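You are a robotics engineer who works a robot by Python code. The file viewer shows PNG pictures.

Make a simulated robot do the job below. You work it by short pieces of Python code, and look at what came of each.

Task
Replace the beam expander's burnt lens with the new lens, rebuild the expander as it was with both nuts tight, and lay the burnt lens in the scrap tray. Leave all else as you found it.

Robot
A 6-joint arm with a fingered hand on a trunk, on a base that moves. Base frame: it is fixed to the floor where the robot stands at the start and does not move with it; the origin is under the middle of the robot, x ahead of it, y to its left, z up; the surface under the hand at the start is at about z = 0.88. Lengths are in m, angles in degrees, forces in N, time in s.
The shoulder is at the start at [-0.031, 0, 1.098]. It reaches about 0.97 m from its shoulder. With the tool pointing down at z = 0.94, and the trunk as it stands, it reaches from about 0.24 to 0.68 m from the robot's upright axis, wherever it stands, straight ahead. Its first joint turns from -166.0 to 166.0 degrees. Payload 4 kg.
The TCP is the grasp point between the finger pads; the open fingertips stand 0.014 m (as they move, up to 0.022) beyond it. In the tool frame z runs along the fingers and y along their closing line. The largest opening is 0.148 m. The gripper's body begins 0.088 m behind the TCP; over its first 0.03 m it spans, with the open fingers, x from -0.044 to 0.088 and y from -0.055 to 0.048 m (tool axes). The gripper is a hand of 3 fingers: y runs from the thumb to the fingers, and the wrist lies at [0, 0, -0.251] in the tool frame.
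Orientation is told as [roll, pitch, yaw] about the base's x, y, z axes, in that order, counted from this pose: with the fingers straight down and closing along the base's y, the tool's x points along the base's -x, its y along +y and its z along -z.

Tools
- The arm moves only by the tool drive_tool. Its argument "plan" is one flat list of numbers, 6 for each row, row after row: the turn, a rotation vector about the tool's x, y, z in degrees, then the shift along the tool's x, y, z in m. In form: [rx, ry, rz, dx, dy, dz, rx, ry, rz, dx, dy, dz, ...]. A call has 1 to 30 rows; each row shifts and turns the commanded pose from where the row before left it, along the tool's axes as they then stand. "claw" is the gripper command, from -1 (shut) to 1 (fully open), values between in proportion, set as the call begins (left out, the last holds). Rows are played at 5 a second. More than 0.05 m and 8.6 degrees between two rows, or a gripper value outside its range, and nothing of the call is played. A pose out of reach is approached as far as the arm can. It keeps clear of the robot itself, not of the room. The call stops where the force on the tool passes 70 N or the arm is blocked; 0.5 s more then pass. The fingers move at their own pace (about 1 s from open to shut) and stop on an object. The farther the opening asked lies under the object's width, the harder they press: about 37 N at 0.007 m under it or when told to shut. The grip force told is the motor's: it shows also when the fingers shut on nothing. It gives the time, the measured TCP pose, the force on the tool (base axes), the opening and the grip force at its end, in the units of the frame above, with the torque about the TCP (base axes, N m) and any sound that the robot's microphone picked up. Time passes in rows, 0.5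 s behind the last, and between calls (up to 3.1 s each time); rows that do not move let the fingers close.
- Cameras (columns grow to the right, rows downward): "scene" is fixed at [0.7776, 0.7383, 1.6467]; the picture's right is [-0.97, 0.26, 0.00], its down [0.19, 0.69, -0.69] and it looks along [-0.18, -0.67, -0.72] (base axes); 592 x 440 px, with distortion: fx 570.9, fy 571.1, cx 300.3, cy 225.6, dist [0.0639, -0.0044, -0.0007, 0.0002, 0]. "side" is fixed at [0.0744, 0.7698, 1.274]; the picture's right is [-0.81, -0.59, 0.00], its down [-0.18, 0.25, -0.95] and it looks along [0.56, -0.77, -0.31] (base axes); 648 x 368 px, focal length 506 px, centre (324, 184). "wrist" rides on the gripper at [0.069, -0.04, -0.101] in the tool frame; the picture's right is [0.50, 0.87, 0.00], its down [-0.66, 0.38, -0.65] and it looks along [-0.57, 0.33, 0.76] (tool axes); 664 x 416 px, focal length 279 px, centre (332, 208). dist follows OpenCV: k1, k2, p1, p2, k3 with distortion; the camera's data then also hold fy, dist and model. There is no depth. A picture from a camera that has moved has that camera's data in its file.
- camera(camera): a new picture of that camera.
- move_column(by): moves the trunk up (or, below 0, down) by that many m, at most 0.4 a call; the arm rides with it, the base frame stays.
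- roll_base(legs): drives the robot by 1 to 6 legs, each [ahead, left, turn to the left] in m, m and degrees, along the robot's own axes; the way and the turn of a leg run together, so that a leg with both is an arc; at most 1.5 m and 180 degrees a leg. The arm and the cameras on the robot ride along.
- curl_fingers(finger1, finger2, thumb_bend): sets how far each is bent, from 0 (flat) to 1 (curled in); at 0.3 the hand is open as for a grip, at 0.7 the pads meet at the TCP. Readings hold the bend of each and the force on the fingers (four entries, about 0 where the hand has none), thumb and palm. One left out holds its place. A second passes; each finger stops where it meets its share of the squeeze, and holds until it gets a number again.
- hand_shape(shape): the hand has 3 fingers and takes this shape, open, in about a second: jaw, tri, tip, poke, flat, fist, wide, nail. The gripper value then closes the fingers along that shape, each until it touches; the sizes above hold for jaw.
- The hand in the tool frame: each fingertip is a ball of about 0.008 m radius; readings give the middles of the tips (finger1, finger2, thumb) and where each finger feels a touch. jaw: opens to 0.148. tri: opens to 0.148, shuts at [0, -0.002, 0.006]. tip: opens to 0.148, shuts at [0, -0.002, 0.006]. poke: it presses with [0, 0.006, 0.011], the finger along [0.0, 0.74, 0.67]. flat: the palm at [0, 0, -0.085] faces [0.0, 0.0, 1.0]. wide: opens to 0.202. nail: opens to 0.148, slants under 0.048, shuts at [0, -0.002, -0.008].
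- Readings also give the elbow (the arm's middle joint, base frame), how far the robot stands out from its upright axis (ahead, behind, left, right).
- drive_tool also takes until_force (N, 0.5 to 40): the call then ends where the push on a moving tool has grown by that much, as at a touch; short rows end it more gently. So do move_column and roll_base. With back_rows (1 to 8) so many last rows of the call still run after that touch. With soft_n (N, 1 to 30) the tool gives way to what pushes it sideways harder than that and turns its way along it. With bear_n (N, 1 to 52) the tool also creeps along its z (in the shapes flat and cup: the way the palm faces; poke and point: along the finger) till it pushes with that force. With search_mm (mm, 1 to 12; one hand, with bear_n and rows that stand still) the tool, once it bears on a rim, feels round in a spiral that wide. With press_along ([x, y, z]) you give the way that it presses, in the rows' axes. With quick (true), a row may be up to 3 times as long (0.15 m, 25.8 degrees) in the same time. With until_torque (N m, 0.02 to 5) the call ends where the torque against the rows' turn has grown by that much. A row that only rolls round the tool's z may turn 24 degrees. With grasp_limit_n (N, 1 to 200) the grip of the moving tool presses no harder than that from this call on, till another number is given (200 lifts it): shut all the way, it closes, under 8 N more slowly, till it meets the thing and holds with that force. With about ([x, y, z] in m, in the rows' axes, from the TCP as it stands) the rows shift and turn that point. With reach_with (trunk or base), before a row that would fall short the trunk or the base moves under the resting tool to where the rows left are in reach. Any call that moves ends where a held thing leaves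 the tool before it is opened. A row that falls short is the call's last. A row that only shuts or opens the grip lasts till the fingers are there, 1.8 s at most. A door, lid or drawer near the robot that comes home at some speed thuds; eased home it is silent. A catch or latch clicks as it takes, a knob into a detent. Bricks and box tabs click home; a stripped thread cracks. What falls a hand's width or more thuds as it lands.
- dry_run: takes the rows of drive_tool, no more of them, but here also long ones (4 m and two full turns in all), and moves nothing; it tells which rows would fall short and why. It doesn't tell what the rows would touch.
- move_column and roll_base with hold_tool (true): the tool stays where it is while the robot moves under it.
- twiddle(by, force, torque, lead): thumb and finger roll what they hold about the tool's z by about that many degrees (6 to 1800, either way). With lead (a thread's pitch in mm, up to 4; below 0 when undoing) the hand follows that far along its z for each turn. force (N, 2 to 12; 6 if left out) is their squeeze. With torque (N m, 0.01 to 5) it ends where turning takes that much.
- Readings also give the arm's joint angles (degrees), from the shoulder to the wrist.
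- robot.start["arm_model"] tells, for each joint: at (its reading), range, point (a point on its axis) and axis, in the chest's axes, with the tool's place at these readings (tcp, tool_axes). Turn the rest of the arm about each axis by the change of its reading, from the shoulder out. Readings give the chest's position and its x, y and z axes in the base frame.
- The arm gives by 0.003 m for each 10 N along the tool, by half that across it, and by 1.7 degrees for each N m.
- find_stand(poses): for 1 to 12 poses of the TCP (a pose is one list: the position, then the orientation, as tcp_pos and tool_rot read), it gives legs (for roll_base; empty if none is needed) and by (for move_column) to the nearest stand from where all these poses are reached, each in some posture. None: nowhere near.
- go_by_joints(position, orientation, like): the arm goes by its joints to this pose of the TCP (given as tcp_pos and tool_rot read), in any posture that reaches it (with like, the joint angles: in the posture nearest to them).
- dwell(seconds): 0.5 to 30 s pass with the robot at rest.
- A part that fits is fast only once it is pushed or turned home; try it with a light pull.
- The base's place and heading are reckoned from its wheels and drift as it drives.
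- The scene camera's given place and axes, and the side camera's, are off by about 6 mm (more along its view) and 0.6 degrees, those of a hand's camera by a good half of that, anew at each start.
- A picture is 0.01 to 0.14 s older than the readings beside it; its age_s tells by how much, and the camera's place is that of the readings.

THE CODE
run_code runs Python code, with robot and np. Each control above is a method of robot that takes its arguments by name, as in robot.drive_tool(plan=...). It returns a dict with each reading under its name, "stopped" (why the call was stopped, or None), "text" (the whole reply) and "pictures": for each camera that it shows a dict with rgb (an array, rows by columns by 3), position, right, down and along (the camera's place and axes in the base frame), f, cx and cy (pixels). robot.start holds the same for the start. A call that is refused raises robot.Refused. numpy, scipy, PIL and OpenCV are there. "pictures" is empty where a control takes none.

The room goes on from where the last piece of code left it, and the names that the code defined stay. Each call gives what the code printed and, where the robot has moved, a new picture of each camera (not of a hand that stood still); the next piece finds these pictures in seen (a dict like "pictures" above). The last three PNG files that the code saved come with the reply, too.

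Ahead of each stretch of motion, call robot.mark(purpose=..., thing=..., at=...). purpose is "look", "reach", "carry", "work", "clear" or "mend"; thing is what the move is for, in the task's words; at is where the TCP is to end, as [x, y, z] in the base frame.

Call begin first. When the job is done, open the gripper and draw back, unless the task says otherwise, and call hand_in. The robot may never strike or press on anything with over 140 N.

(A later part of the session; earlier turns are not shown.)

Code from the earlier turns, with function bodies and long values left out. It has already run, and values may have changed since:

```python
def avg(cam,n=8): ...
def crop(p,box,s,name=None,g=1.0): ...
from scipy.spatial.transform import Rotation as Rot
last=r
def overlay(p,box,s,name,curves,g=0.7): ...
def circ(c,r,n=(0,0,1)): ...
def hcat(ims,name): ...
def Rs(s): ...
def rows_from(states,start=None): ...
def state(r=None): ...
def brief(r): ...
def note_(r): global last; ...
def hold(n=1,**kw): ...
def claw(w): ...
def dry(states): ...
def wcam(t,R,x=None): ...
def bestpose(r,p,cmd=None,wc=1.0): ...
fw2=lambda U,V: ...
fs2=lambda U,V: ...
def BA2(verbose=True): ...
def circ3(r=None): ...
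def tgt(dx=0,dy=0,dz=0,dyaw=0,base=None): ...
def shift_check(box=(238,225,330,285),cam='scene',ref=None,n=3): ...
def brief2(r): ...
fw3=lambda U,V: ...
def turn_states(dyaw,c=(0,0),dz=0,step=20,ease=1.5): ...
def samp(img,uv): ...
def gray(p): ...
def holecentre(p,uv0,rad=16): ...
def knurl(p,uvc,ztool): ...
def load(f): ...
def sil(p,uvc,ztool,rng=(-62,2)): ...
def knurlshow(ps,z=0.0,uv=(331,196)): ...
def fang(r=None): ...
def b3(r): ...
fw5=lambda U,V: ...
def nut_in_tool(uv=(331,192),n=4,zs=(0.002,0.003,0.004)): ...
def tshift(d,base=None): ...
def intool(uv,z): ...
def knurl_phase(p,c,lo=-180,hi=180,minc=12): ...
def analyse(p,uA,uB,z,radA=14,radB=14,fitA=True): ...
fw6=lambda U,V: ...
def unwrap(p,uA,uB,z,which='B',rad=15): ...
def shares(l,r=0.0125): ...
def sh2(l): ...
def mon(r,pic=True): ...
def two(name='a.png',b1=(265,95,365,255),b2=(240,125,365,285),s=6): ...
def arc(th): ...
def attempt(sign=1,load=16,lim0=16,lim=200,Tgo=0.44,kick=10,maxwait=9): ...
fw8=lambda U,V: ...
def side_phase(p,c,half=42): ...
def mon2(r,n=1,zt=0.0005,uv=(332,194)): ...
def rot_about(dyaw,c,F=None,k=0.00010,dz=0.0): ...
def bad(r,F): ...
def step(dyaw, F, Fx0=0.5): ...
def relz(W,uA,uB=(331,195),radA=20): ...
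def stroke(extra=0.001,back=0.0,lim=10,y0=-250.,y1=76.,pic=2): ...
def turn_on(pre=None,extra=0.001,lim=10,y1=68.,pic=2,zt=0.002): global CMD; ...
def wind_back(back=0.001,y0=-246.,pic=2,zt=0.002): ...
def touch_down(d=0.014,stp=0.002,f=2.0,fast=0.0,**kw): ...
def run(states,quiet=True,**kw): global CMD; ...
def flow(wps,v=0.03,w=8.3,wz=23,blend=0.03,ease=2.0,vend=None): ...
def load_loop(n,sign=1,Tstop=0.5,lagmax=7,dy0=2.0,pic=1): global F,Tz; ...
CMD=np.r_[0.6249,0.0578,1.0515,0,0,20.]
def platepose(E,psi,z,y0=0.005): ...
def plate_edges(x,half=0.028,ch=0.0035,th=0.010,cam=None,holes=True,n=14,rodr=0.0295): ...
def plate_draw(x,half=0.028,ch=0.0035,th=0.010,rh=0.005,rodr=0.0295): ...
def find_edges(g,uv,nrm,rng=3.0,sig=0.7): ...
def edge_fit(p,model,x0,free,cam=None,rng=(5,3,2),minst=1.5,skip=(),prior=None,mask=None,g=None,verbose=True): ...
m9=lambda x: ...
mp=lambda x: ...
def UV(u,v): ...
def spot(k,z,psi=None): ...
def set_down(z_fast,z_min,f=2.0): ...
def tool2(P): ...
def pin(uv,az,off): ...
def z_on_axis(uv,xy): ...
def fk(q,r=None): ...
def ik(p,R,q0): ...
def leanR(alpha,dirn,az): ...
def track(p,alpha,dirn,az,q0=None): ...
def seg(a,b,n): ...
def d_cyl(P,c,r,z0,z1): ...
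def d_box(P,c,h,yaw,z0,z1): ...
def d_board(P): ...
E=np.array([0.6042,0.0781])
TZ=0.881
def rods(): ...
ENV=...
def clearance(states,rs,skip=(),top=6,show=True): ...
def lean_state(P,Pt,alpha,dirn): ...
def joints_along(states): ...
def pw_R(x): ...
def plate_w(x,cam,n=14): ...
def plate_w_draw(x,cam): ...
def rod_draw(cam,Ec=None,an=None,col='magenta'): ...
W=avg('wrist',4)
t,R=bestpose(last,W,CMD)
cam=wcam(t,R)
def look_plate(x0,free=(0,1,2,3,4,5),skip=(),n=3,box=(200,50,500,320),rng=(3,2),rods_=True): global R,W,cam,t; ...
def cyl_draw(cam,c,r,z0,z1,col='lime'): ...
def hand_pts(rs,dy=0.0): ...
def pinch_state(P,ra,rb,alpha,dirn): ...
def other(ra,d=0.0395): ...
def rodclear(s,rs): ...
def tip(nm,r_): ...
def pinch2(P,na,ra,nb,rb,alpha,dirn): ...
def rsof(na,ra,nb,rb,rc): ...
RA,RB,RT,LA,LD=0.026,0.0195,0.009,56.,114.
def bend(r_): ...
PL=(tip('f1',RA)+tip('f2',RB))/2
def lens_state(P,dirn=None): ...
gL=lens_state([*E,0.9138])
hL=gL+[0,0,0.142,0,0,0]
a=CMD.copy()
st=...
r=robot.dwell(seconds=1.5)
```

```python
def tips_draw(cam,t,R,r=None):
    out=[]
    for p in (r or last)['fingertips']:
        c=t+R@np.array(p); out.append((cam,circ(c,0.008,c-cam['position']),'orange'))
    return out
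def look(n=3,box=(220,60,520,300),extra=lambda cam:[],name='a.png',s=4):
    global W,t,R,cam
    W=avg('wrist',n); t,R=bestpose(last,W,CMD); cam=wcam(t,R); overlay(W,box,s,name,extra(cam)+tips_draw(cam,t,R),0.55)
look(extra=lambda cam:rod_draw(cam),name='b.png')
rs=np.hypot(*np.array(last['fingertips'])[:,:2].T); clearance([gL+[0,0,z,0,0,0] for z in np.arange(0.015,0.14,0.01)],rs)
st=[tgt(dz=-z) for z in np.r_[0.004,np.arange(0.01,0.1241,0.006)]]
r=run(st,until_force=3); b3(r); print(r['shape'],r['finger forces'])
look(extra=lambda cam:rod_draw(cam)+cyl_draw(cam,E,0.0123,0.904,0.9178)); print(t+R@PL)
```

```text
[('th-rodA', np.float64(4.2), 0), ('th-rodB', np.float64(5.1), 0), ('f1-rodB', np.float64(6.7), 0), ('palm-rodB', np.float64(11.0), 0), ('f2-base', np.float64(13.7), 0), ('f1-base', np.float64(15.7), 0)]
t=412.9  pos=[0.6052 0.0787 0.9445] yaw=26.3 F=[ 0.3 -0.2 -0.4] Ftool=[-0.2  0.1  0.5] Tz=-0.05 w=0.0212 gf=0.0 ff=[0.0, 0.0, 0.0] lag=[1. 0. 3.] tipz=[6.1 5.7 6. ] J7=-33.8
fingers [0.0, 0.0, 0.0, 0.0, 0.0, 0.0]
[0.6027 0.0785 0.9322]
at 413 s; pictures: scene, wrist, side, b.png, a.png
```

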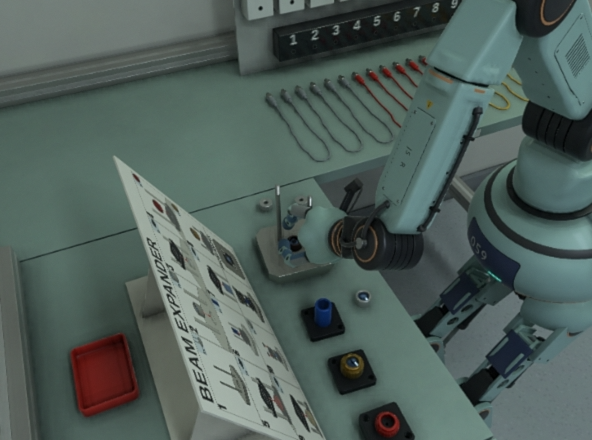

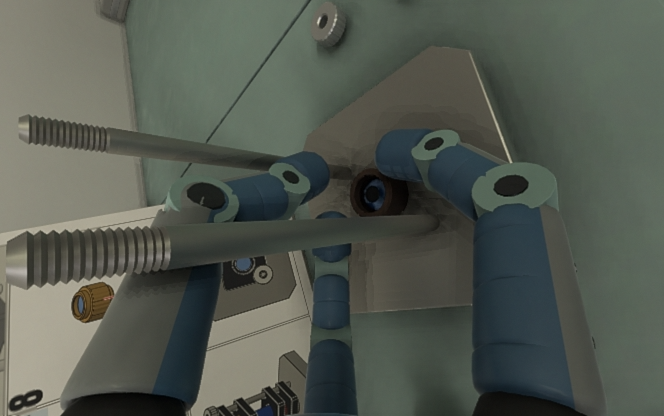

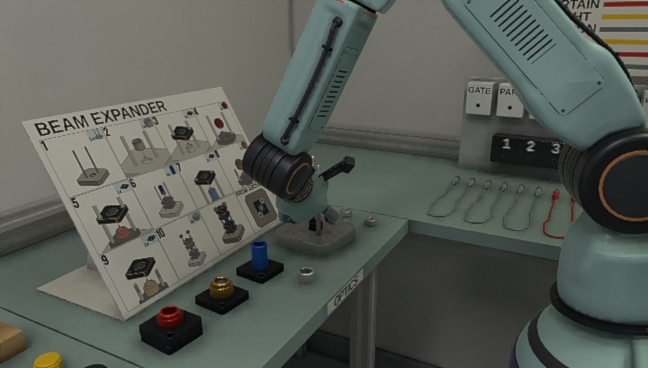

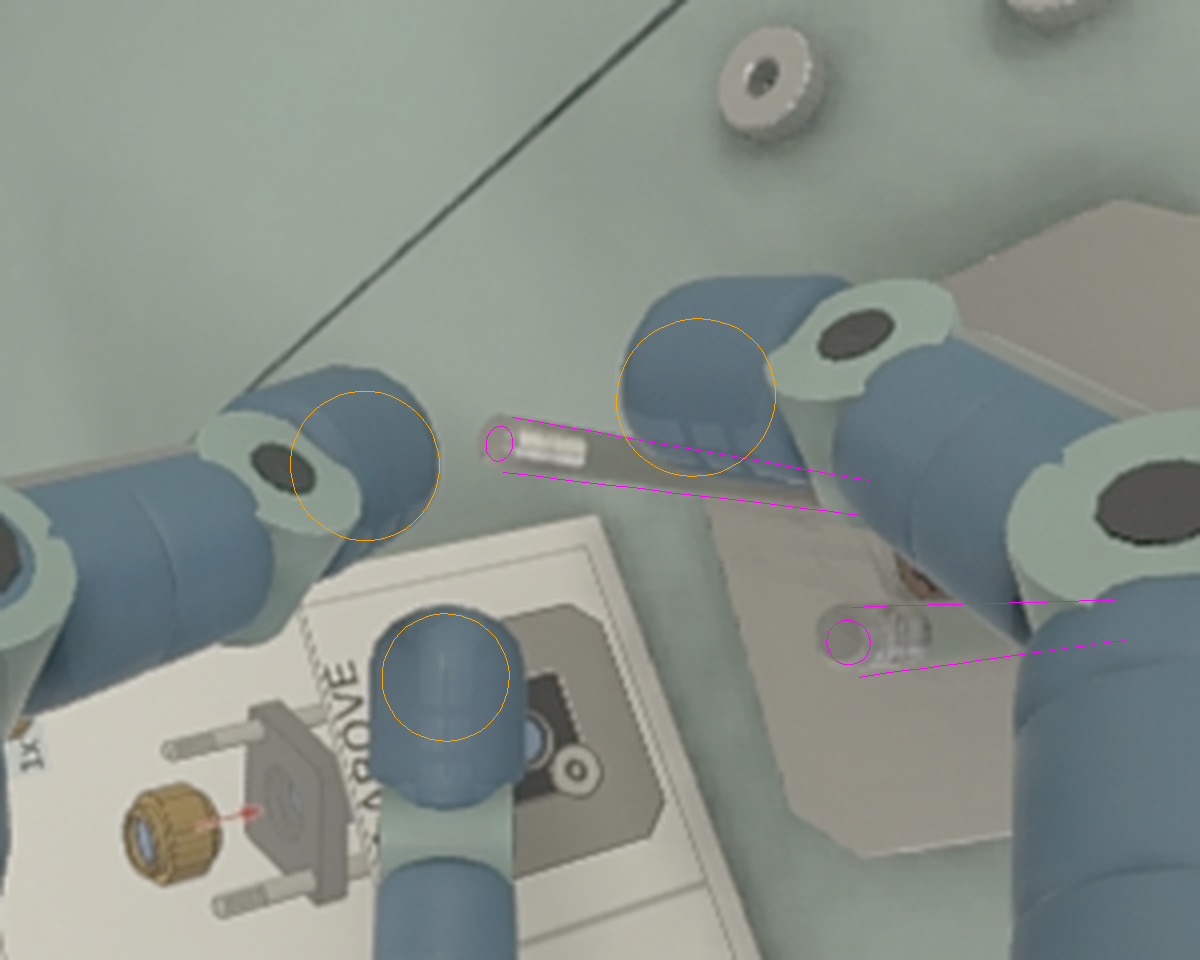

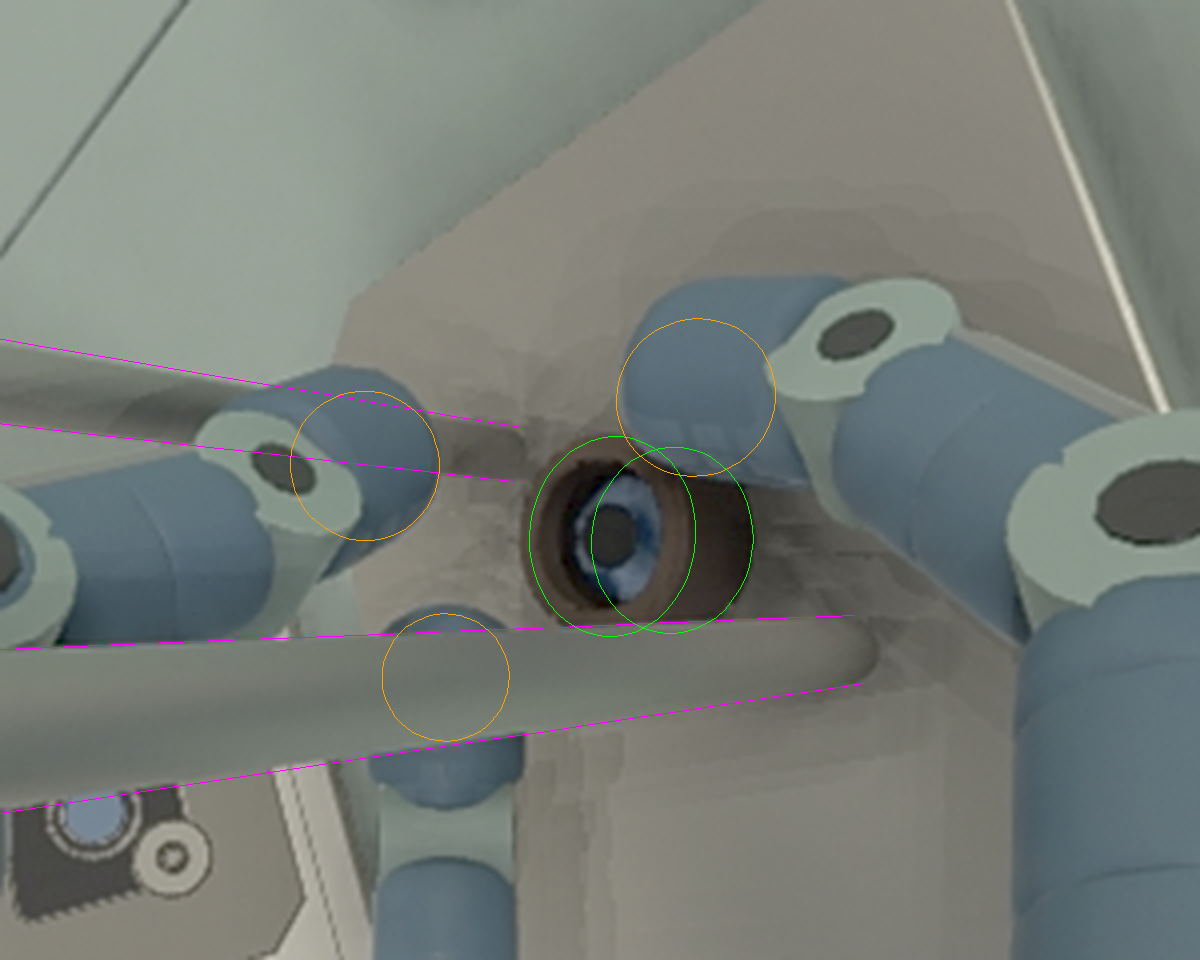

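```python
T_=t+np.array(last['fingertips'])@R.T; print(T_.round(4),(T_[0]+T_[1])/2)
g=tgt(0.0009,-0.0003,0)
r=run([tgt(dz=-z,base=g) for z in (0.003,0.007,0.011,0.014,0.016,0.0178)],until_force=2); b3(r); print(r.get('touch'))
look(extra=lambda cam:rod_draw(cam)+cyl_draw(cam,E,0.0123,0.904,0.9185)); T_=t+np.array(last['fingertips'])@R.T; print(T_.round(4),t+R@PL)
```

```text
[[0.5819 0.0704 0.9306]
 [0.6248 0.0908 0.9292]
 [0.6114 0.0692 0.9499]] [0.6034 0.0806 0.9299]
t=414.6  pos=[0.6076 0.0797 0.9273] yaw=26.3 F=[1.  0.5 1.9] Ftool=[-1.  -1.6 -1.1] Tz=-0.01 w=0.0212 gf=1.0 ff=[0.2, 1.4, 0.0] lag=[1. 3. 3.] tipz=[6.1 6.1 6. ] J7=-31.6
[None, [-0.0242, 0.0178, 0.0114], None]
[[0.5835 0.0706 0.9132]
 [0.6257 0.0889 0.9136]
 [0.6129 0.0694 0.9326]] [0.6043 0.0787 0.9148]
at 415 s; pictures: scene, wrist, side, a.png
```

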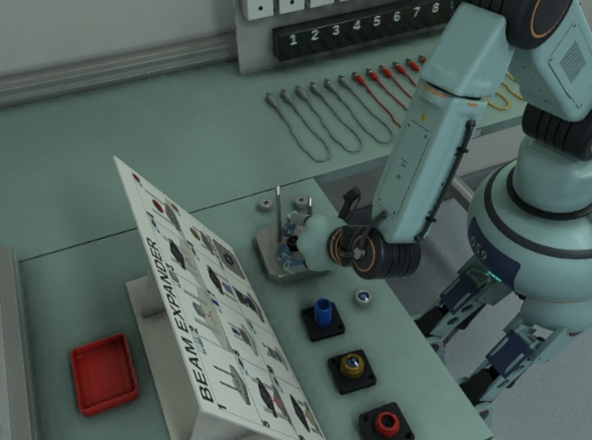

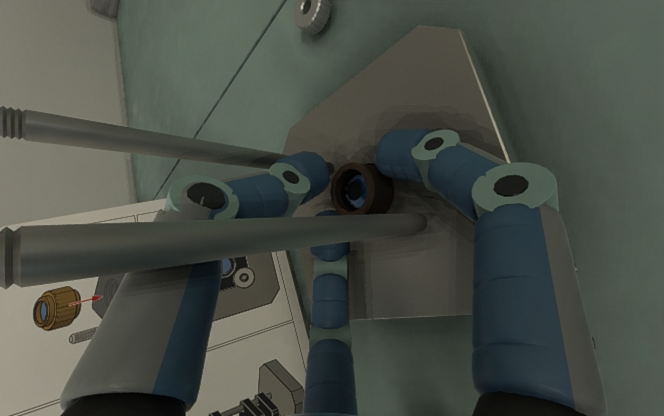

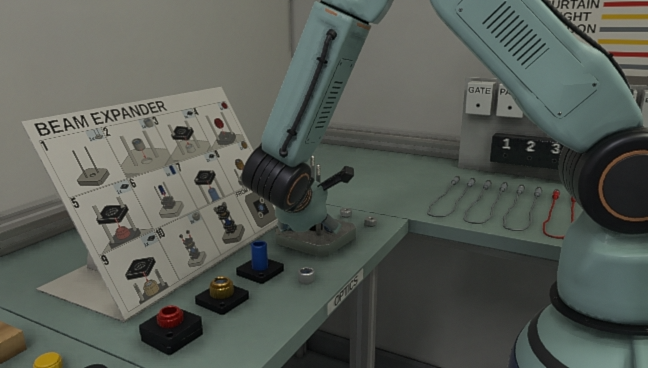

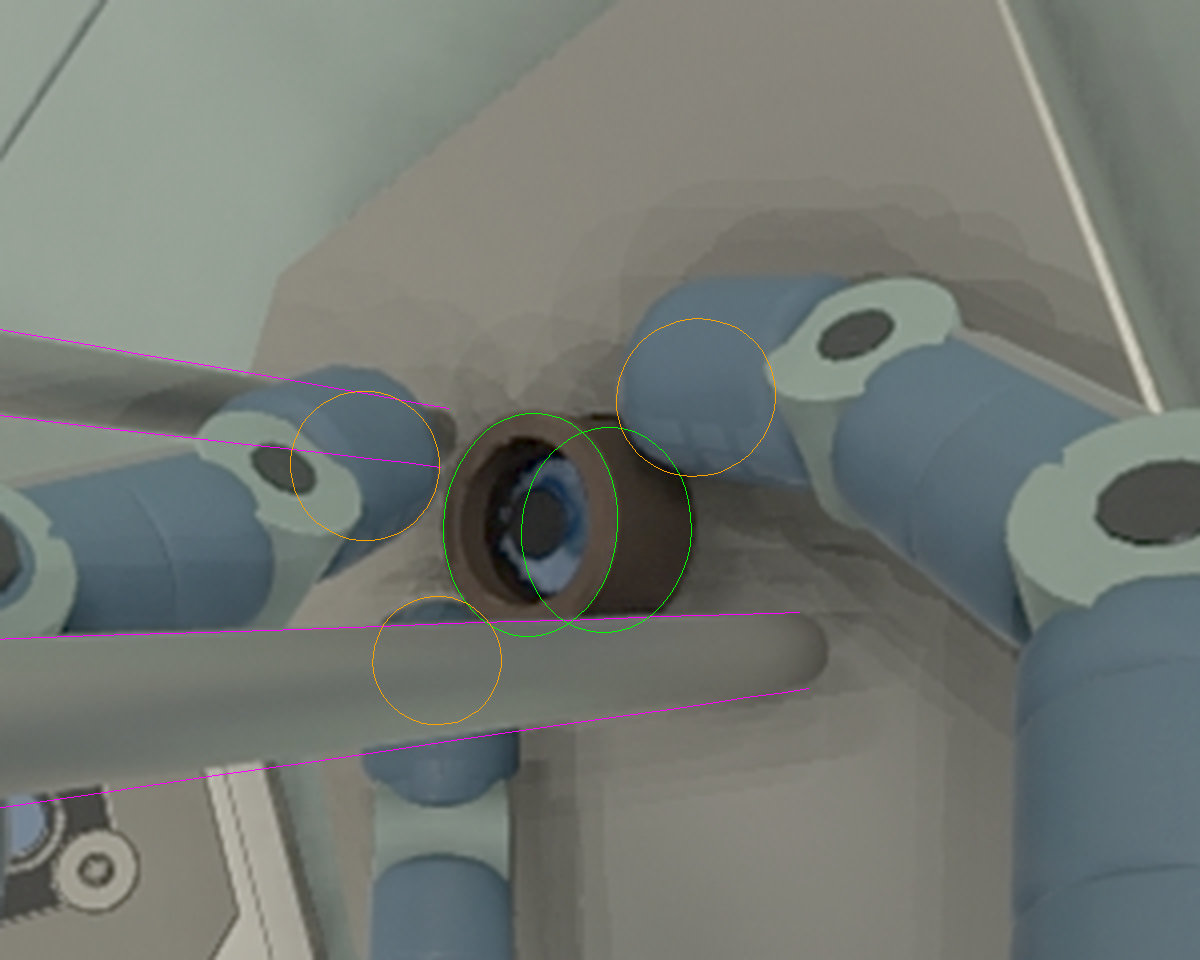

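```python
r=run([tgt(dz=-0.0007)],grasp_limit_n=5); b3(r); print(r['shape'])
r=robot.curl_fingers(finger1=bend(RA-0.0045),finger2=bend(RB-0.0045)); note_(r); mon2(r,0); print(r['bend'],r.get('touch'))
r=robot.dwell(seconds=0.6); note_(r); mon2(r,0); print(r['bend'],r.get('touch'),r['mean force'])
look(extra=lambda cam:rod_draw(cam)+cyl_draw(cam,E,0.0123,0.904,0.9185)); T_=t+np.array(last['fingertips'])@R.T; print(T_.round(4))
```

```text
t=415.0  pos=[0.6076 0.0797 0.9276] yaw=26.3 F=[ 1.4 -0.1  1.2] Ftool=[-1.1 -1.5 -0.1] Tz=0.02 w=0.0215 gf=1.0 ff=[0.0, 1.9, 0.0] lag=[1. 3. 3.] tipz=[6.1 6.1 6. ] J7=-31.5
fingers
t=416.2  yaw=26.3 T=-0.01 F=[-0.2 -1.1 -1.1] f=[2. 2. 0.] w=15.7 gf=1.6 lag=[-1. -1.  3.] r=[25.4 21.  10.3] z=[6.  6.1 6. ]
[0.61, 0.63, 0.69] [[0.0153, 0.0119, 0.0051], [-0.0154, 0.0136, 0.0081], None]
t=416.8  yaw=26.3 T=0.04 F=[ 0.6 -0.6 -0.6] f=[2. 2. 0.] w=15.3 gf=2.3 lag=[ 1. -1.  3.] r=[24.7 21.  10.3] z=[6.7 6.1 6. ]
[0.61, 0.63, 0.69] [[0.0144, 0.0119, 0.0057], [-0.0146, 0.0142, 0.0079], None] [-0.55, -0.06, 0.91]
[[0.587  0.0697 0.9141]
 [0.6225 0.0868 0.913 ]
 [0.6123 0.0685 0.9319]]
at 417 s; pictures: scene, wrist, side, a.png
```

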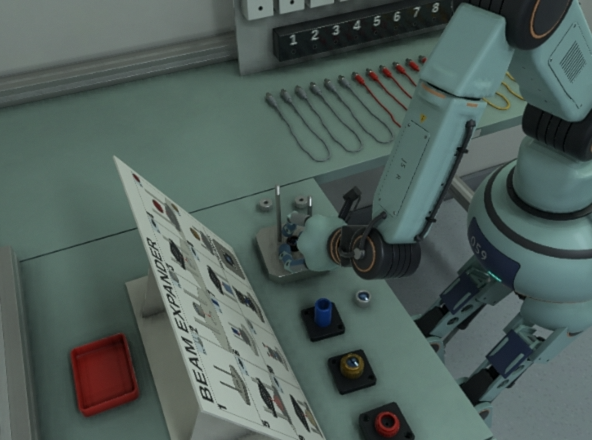

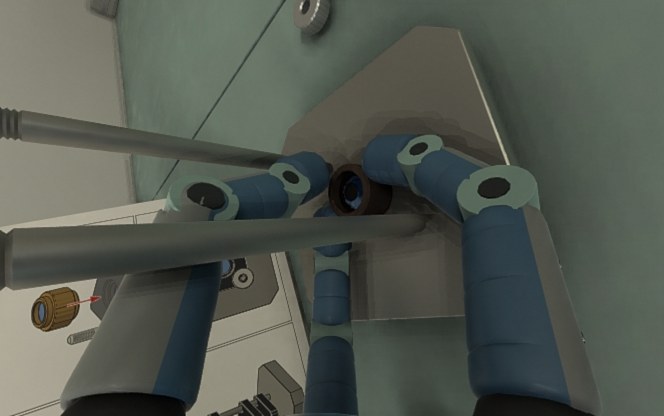

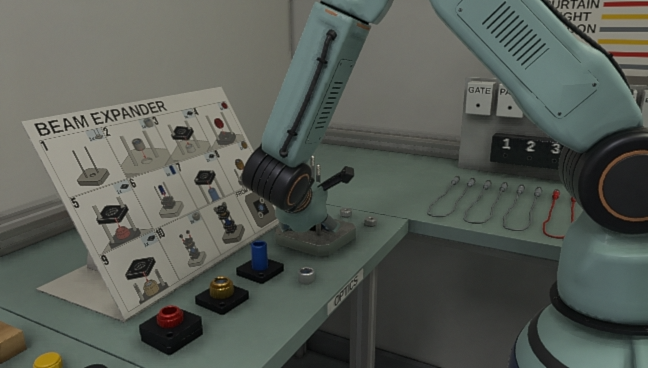

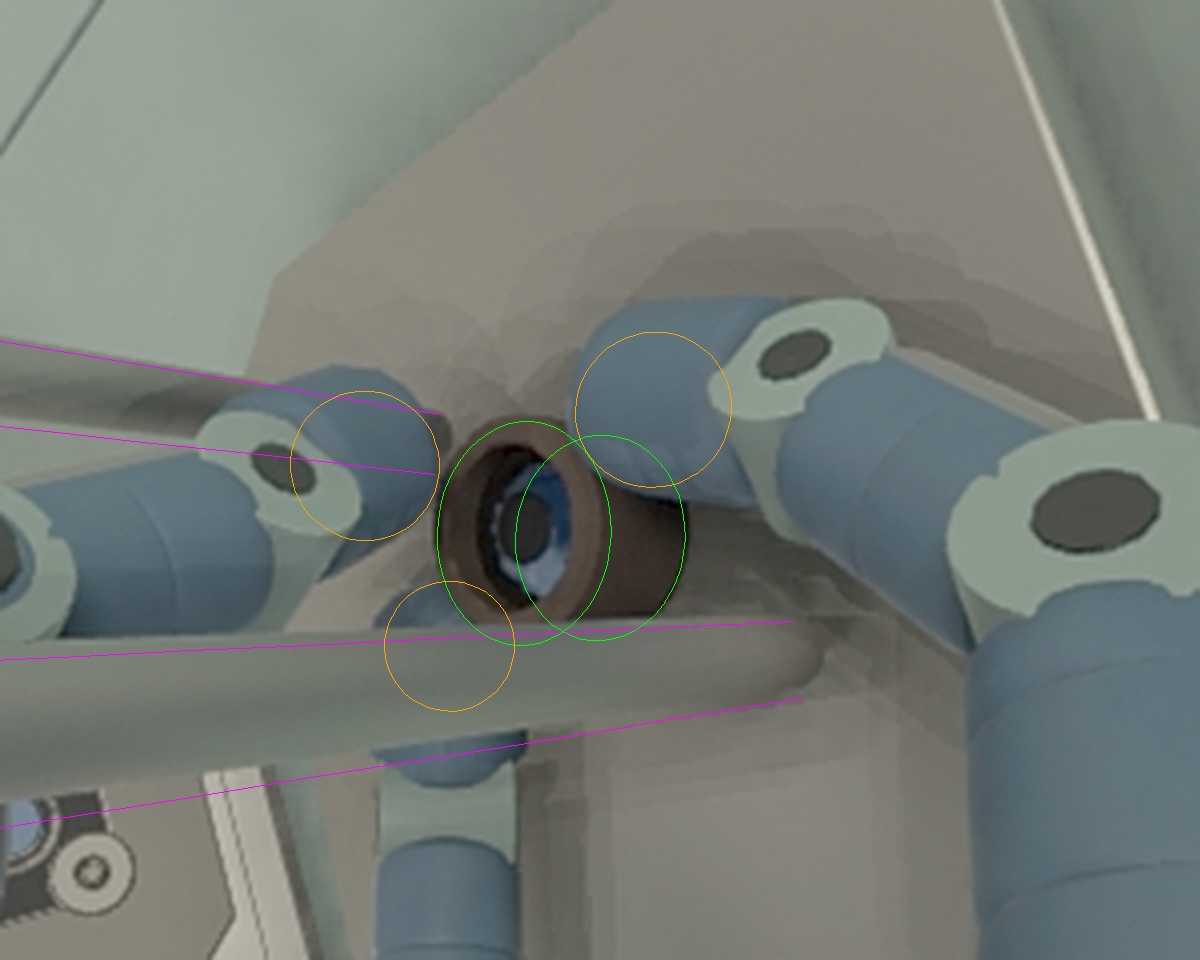

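```python
GL=CMD.copy(); WL0=W; TL0=(t.copy(),R.copy())
BL=UV(0.048,0.095)
robot.mark(purpose="carry",thing="burnt lens",at=[float(BL[0]),float(BL[1]),0.907])
r=run([tgt(dz=z) for z in (0.002,0.005,0.009,0.014,0.02,0.026)],until_force=3); mon2(r,0); print(r.get('touch'),r['force'])
look(extra=lambda cam:rod_draw(cam)+cyl_draw(cam,E,0.013,0.900,0.904,'cyan')+cyl_draw(cam,E,0.0123,0.9005+0.026,0.9185+0.026))
S={c:avg(c,4) for c in ('scene','side')}
hcat([crop(S['side'],(275,170,360,260),8,None,0.55),crop(S['scene'],(255,195,340,285),8,None,0.55)],'b.png')
```

```text
t=418.5  yaw=26.3 T=0.00 F=[-0.2 -0.5  0.3] f=[2. 2. 0.] w=14.2 gf=1.8 lag=[-1. -4.  3.] r=[22.8 22.4 10.3] z=[6.5 7.  6. ]
[[0.0141, 0.0107, 0.0063], [-0.0122, 0.0123, 0.0063], None] [0.4, -0.4, 0.2]
at 418 s; pictures: scene, wrist, side, a.png, b.png
```

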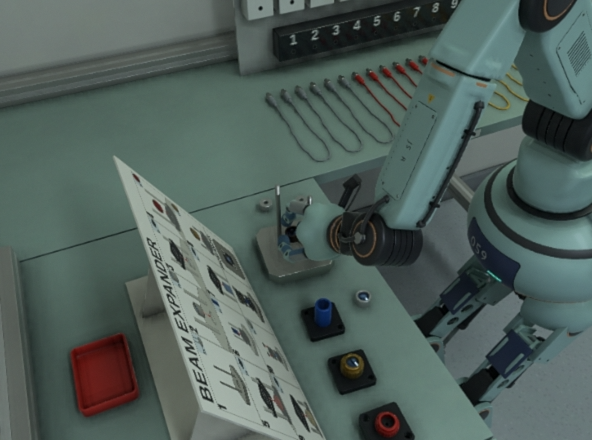

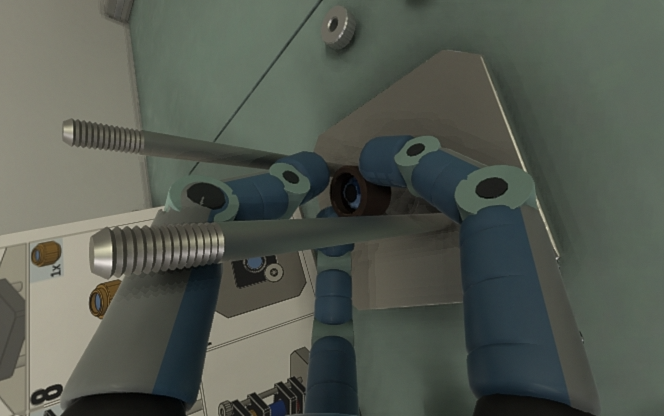

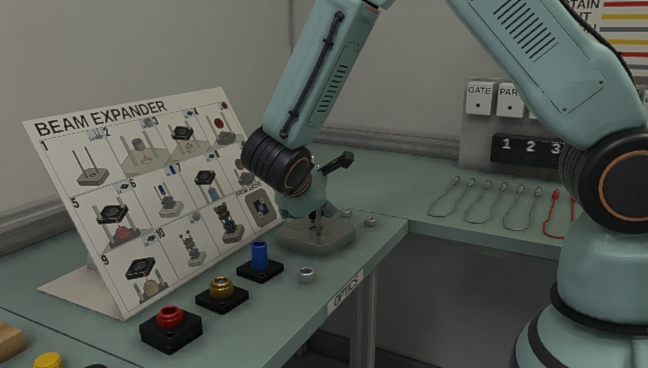

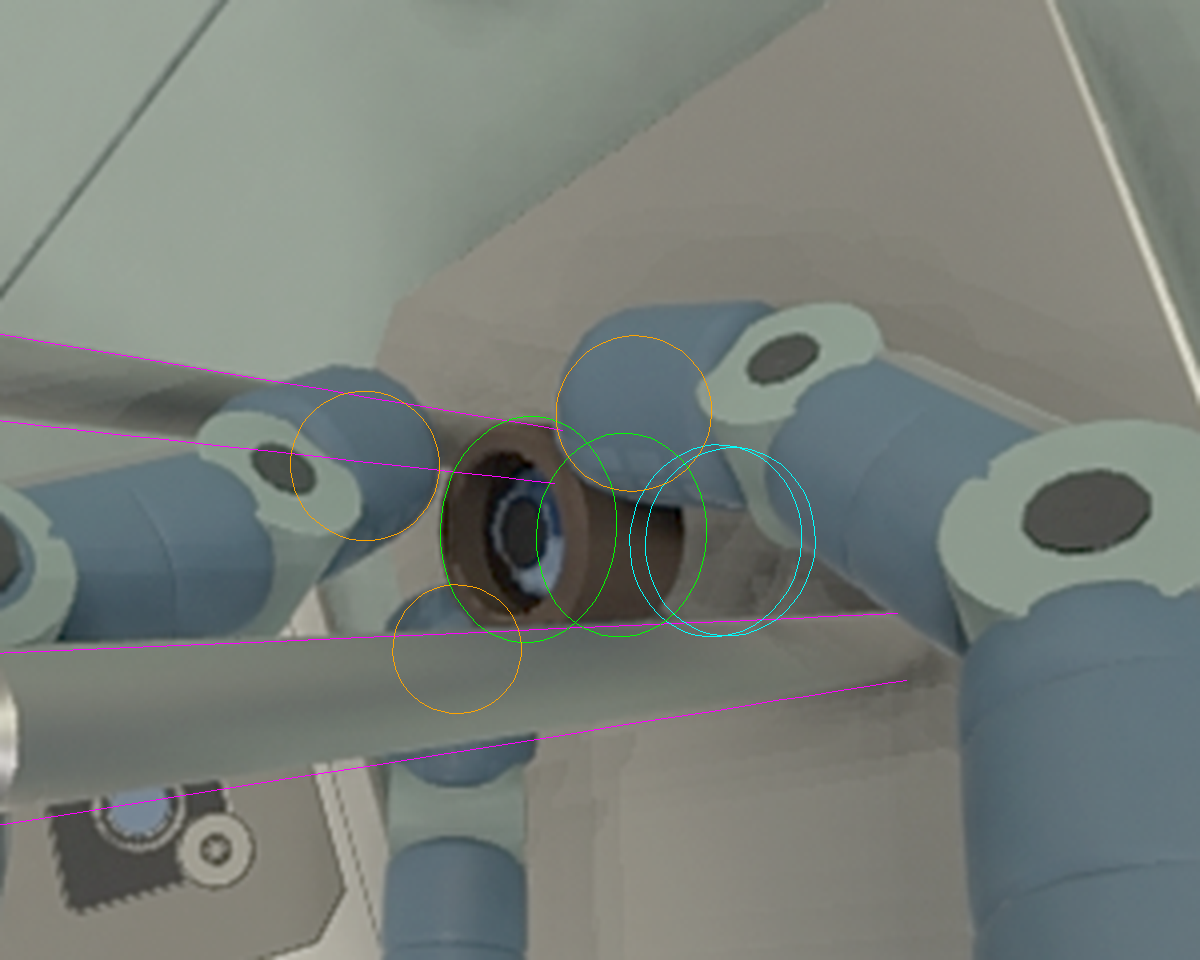

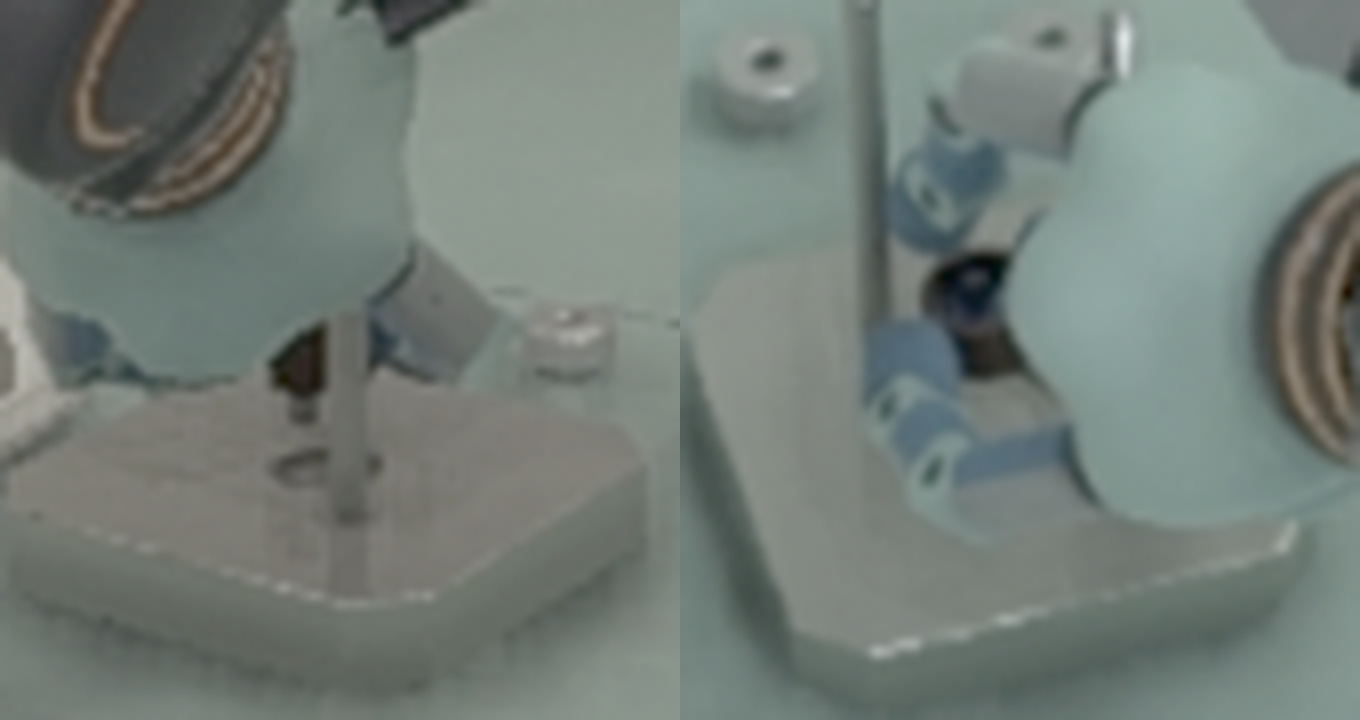

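```python
LR,LRI,LH=0.0122,0.0094,0.018
def lens_axes(x): return Rot.from_rotvec(np.radians([x[3],x[4],0])).as_matrix()
def lens_w(x,cam,R_=None,ri=None,h=None,ch=0.0008):
    R_=R_ or LR; ri=ri or LRI; h=h or LH
    M=lens_axes(x); c=np.array(x[:3]); v=M.T@(cam['position']-c); a0=np.arctan2(v[1],v[0]); ring=lambda r_,a,z:c+np.stack([r_*np.cos(a),r_*np.sin(a),0*a+z],1)@M.T
    near=a0+np.radians(np.linspace(-65,65,14)); far=a0+np.radians(np.linspace(115,245,14))
    return [('tfar',ring(R_-ch*0.6,far,-ch*0.3)),('tnear',ring(R_-ch,near,0)),('inear',ring(ri,near,0)),('ifar',ring(ri,far,0)),('bot',ring(R_-ch*0.3,near,-h+ch*0.6))]
def lens_draw(x,cam):
    M=lens_axes(x); c=np.array(x[:3]); n=M[:,2]; return [(cam,circ(c,LR-0.0006,n),'lime'),(cam,circ(c,LRI,n),'cyan'),(cam,circ(c-n*LH,LR,n),'yellow')]
x0=np.r_[t+R@PL+[0,0,0.004],12,5]
xl=edge_fit(W,lambda x:lens_w(x,cam),x0,[0,1,2,3,4],cam=cam,rng=(5,4,3,2),minst=1.2); print(xl.round(4),'tips',(t+np.array(last['fingertips'])@R.T).round(4))
overlay(W,(310,140,410,240),11,'a.png',lens_draw(xl,cam),0.4)
t0,R0_=TL0; cam0=wcam(t0,R0_)
xl0=edge_fit(WL0,lambda x:lens_w(x,cam0,h=0.0145),np.r_[E,0.9185,0,0],[0,1,2,3,4],cam=cam0,rng=(4,3,2),minst=1.2); print(xl0.round(4))
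overlay(WL0,(310,140,410,240),11,'b.png',lens_draw(xl0,cam0),0.4)
```

```text
fit n 63 med 0.42 in 0.59 {'tfar': (14, -0.2), 'tnear': (9, 0.0), 'inear': (14, 0.3), 'ifar': (14, 0.0), 'bot': (12, -0.0)}
[ 0.6071  0.0767  0.9417  3.246  -4.561 ] tips [[0.5898 0.0698 0.9407]
 [0.6241 0.0872 0.9365]
 [0.6135 0.0686 0.9572]]
fit n 68 med 0.45 in 0.56 {'tfar': (14, 0.2), 'tnear': (14, -0.1), 'inear': (14, -0.3), 'ifar': (14, -1.0), 'bot': (12, 0.1)}
[ 0.6007  0.0784  0.9237  1.2246 -0.2813]
at 418 s; pictures: a.png, b.png
```

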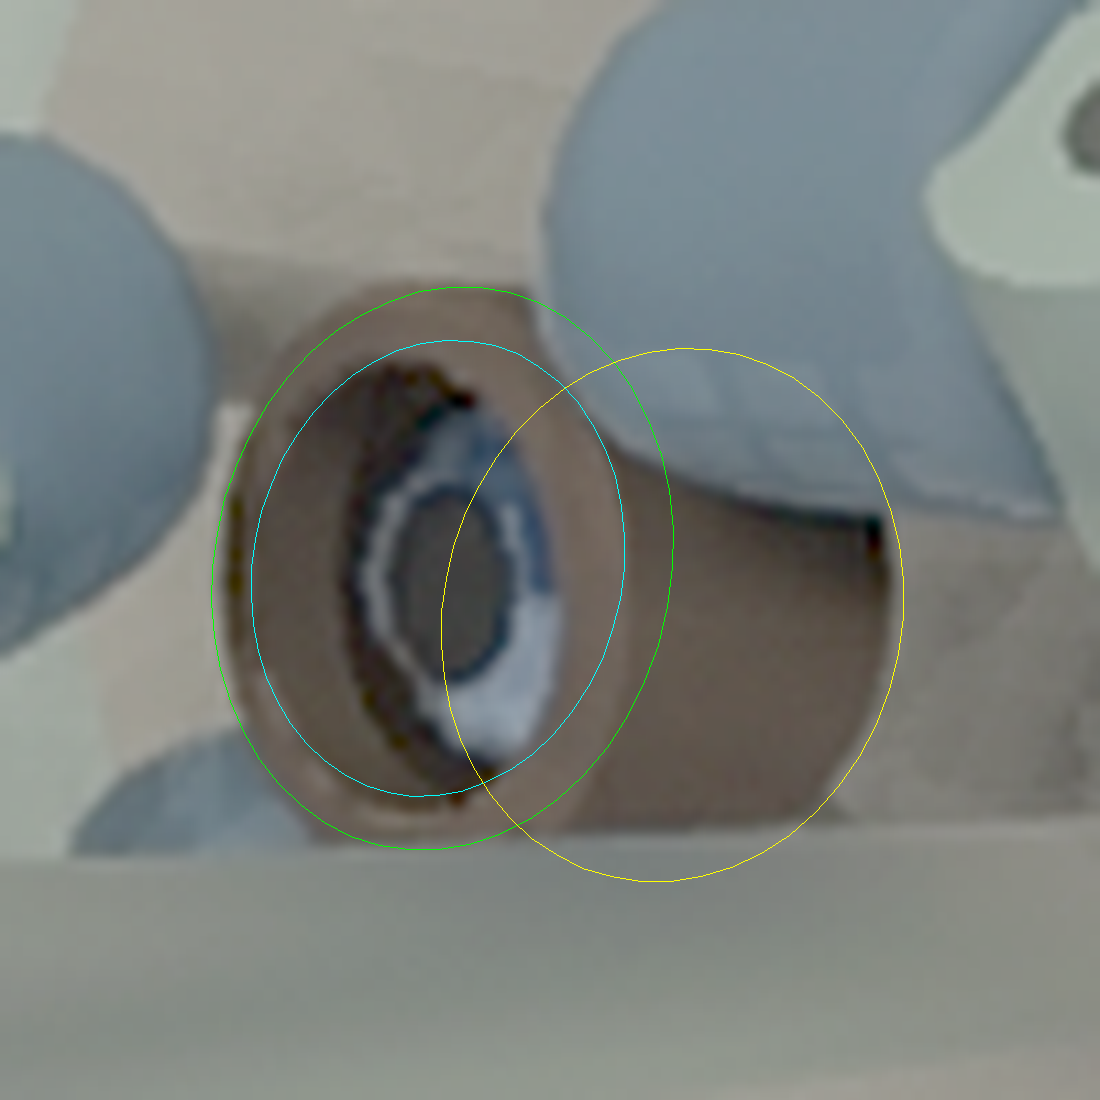

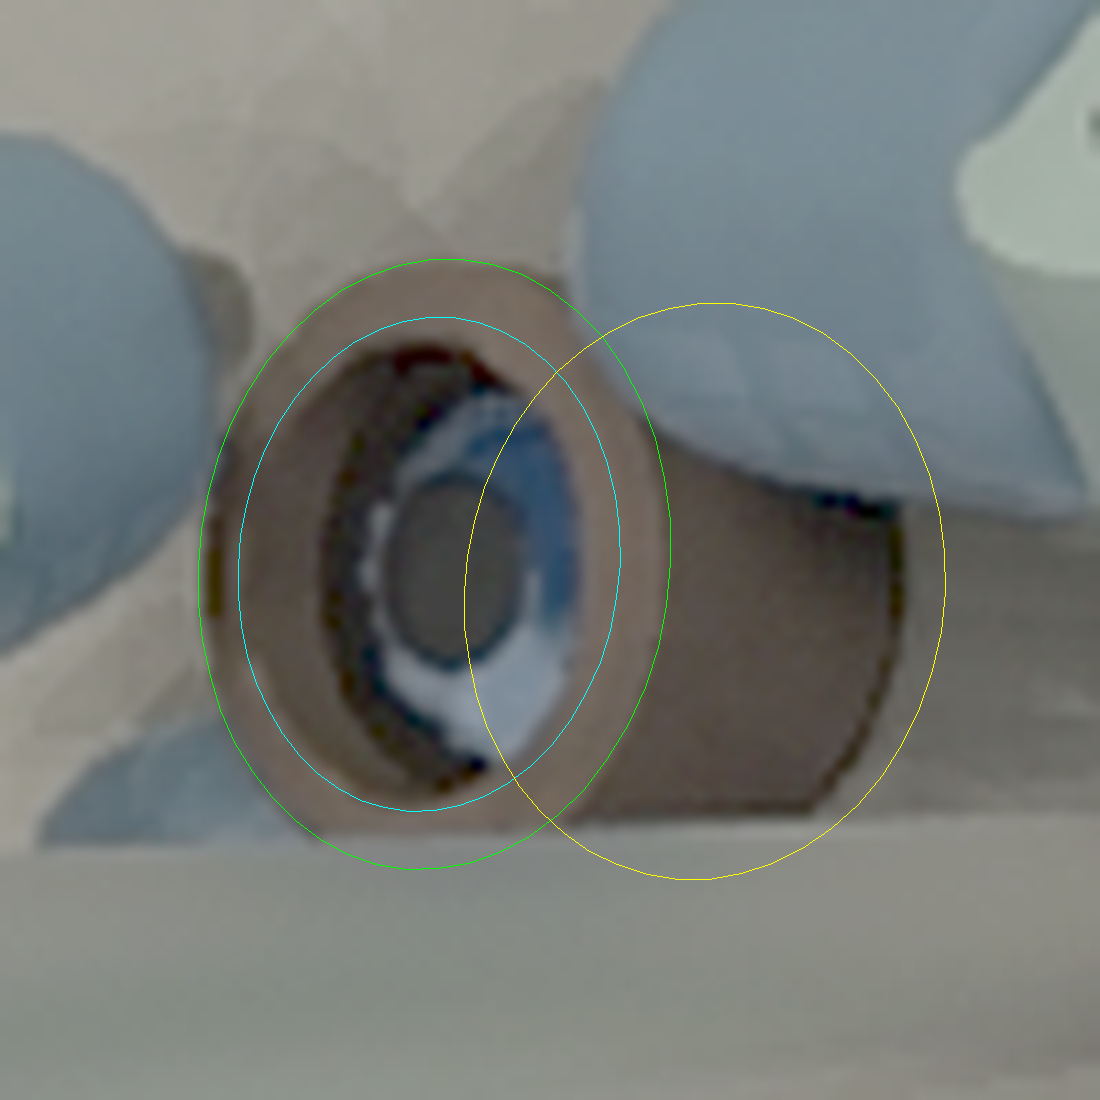

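```python
LRI=0.0081
r=run([tgt(dz=z) for z in np.r_[0.004,np.arange(0.01,0.1181,0.006)]],until_force=3); mon2(r,0); print(r.get('touch'))
if not r['stopped'] and min(r['finger forces'][:2])>0.8:
    ENV['burnt']=lambda P:d_cyl(P,BL,0.0123,TZ,0.899)
    b=lens_state([*BL,TZ+0.0135+0.012]); a=CMD.copy()
    st=flow([a+[-0.003,0.006,0.008,0,0,0],b+[0.01,-0.02,0.13,0,0,0],b+[0,0,0.03,0,0,0],b],v=0.026,blend=[0.006,0.08,0.02],ease=3.5)
    clearance(st+[b-[0,0,0.012,0,0,0]],[0.024,0.022,0.01],skip=('burnt',)); joints_along(st)
    r=run(st); mon2(r,0); b3(r)
    look(extra=lambda cam:cyl_draw(cam,BL,0.0123,TZ+0.012,TZ+0.030))
    S={c:avg(c,4) for c in ('scene','side')}
    hcat([crop(S['side'],(200,220,330,340),6,None,0.55),crop(S['scene'],(330,290,460,410),6,None,0.55)],'b.png')
```

```text
t=423.6  yaw=26.3 T=0.01 F=[-0.   0.  -0.4] f=[2. 2. 0.] w=14.2 gf=2.1 lag=[-1. -4.  3.] r=[22.8 22.4 10.3] z=[6.5 7.  6. ]
[[0.0138, 0.0114, 0.0057], [-0.0114, 0.0115, 0.0071], None]
[('f2-table', np.float64(4.3), 17), ('f1-table', np.float64(6.2), 17), ('f1-rodB', np.float64(20.8), 2), ('th-table', np.float64(23.0), 17), ('f2-p3', np.float64(25.1), 17), ('f2-rodA', np.float64(29.8), 0)]
min [-46.  11. 106. -66.  69. -53.] max [-17.  38. 116. -52.  84. -28.] step [3. 3. 2. 2. 2. 2.] err 0.0
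t=427.3  yaw=26.2 T=-0.04 F=[0.4 0.2 0.6] f=[2. 2. 0.] w=14.1 gf=1.6 lag=[-1. -4.  3.] r=[22.8 22.4 10.3] z=[6.5 7.  6. ]
t=427.3  pos=[0.5061 0.3027 0.9193] yaw=26.2 F=[-0.2 -0.5 -0.5] Ftool=[0.4 0.2 0.6] Tz=0.01 w=0.0141 gf=1.6 ff=[2.1, 2.1, 0.0] lag=[-1. -4.  3.] tipz=[6.5 7.  6. ] J7=-28.3
at 427 s; pictures: scene, wrist, side, a.png, b.png
```

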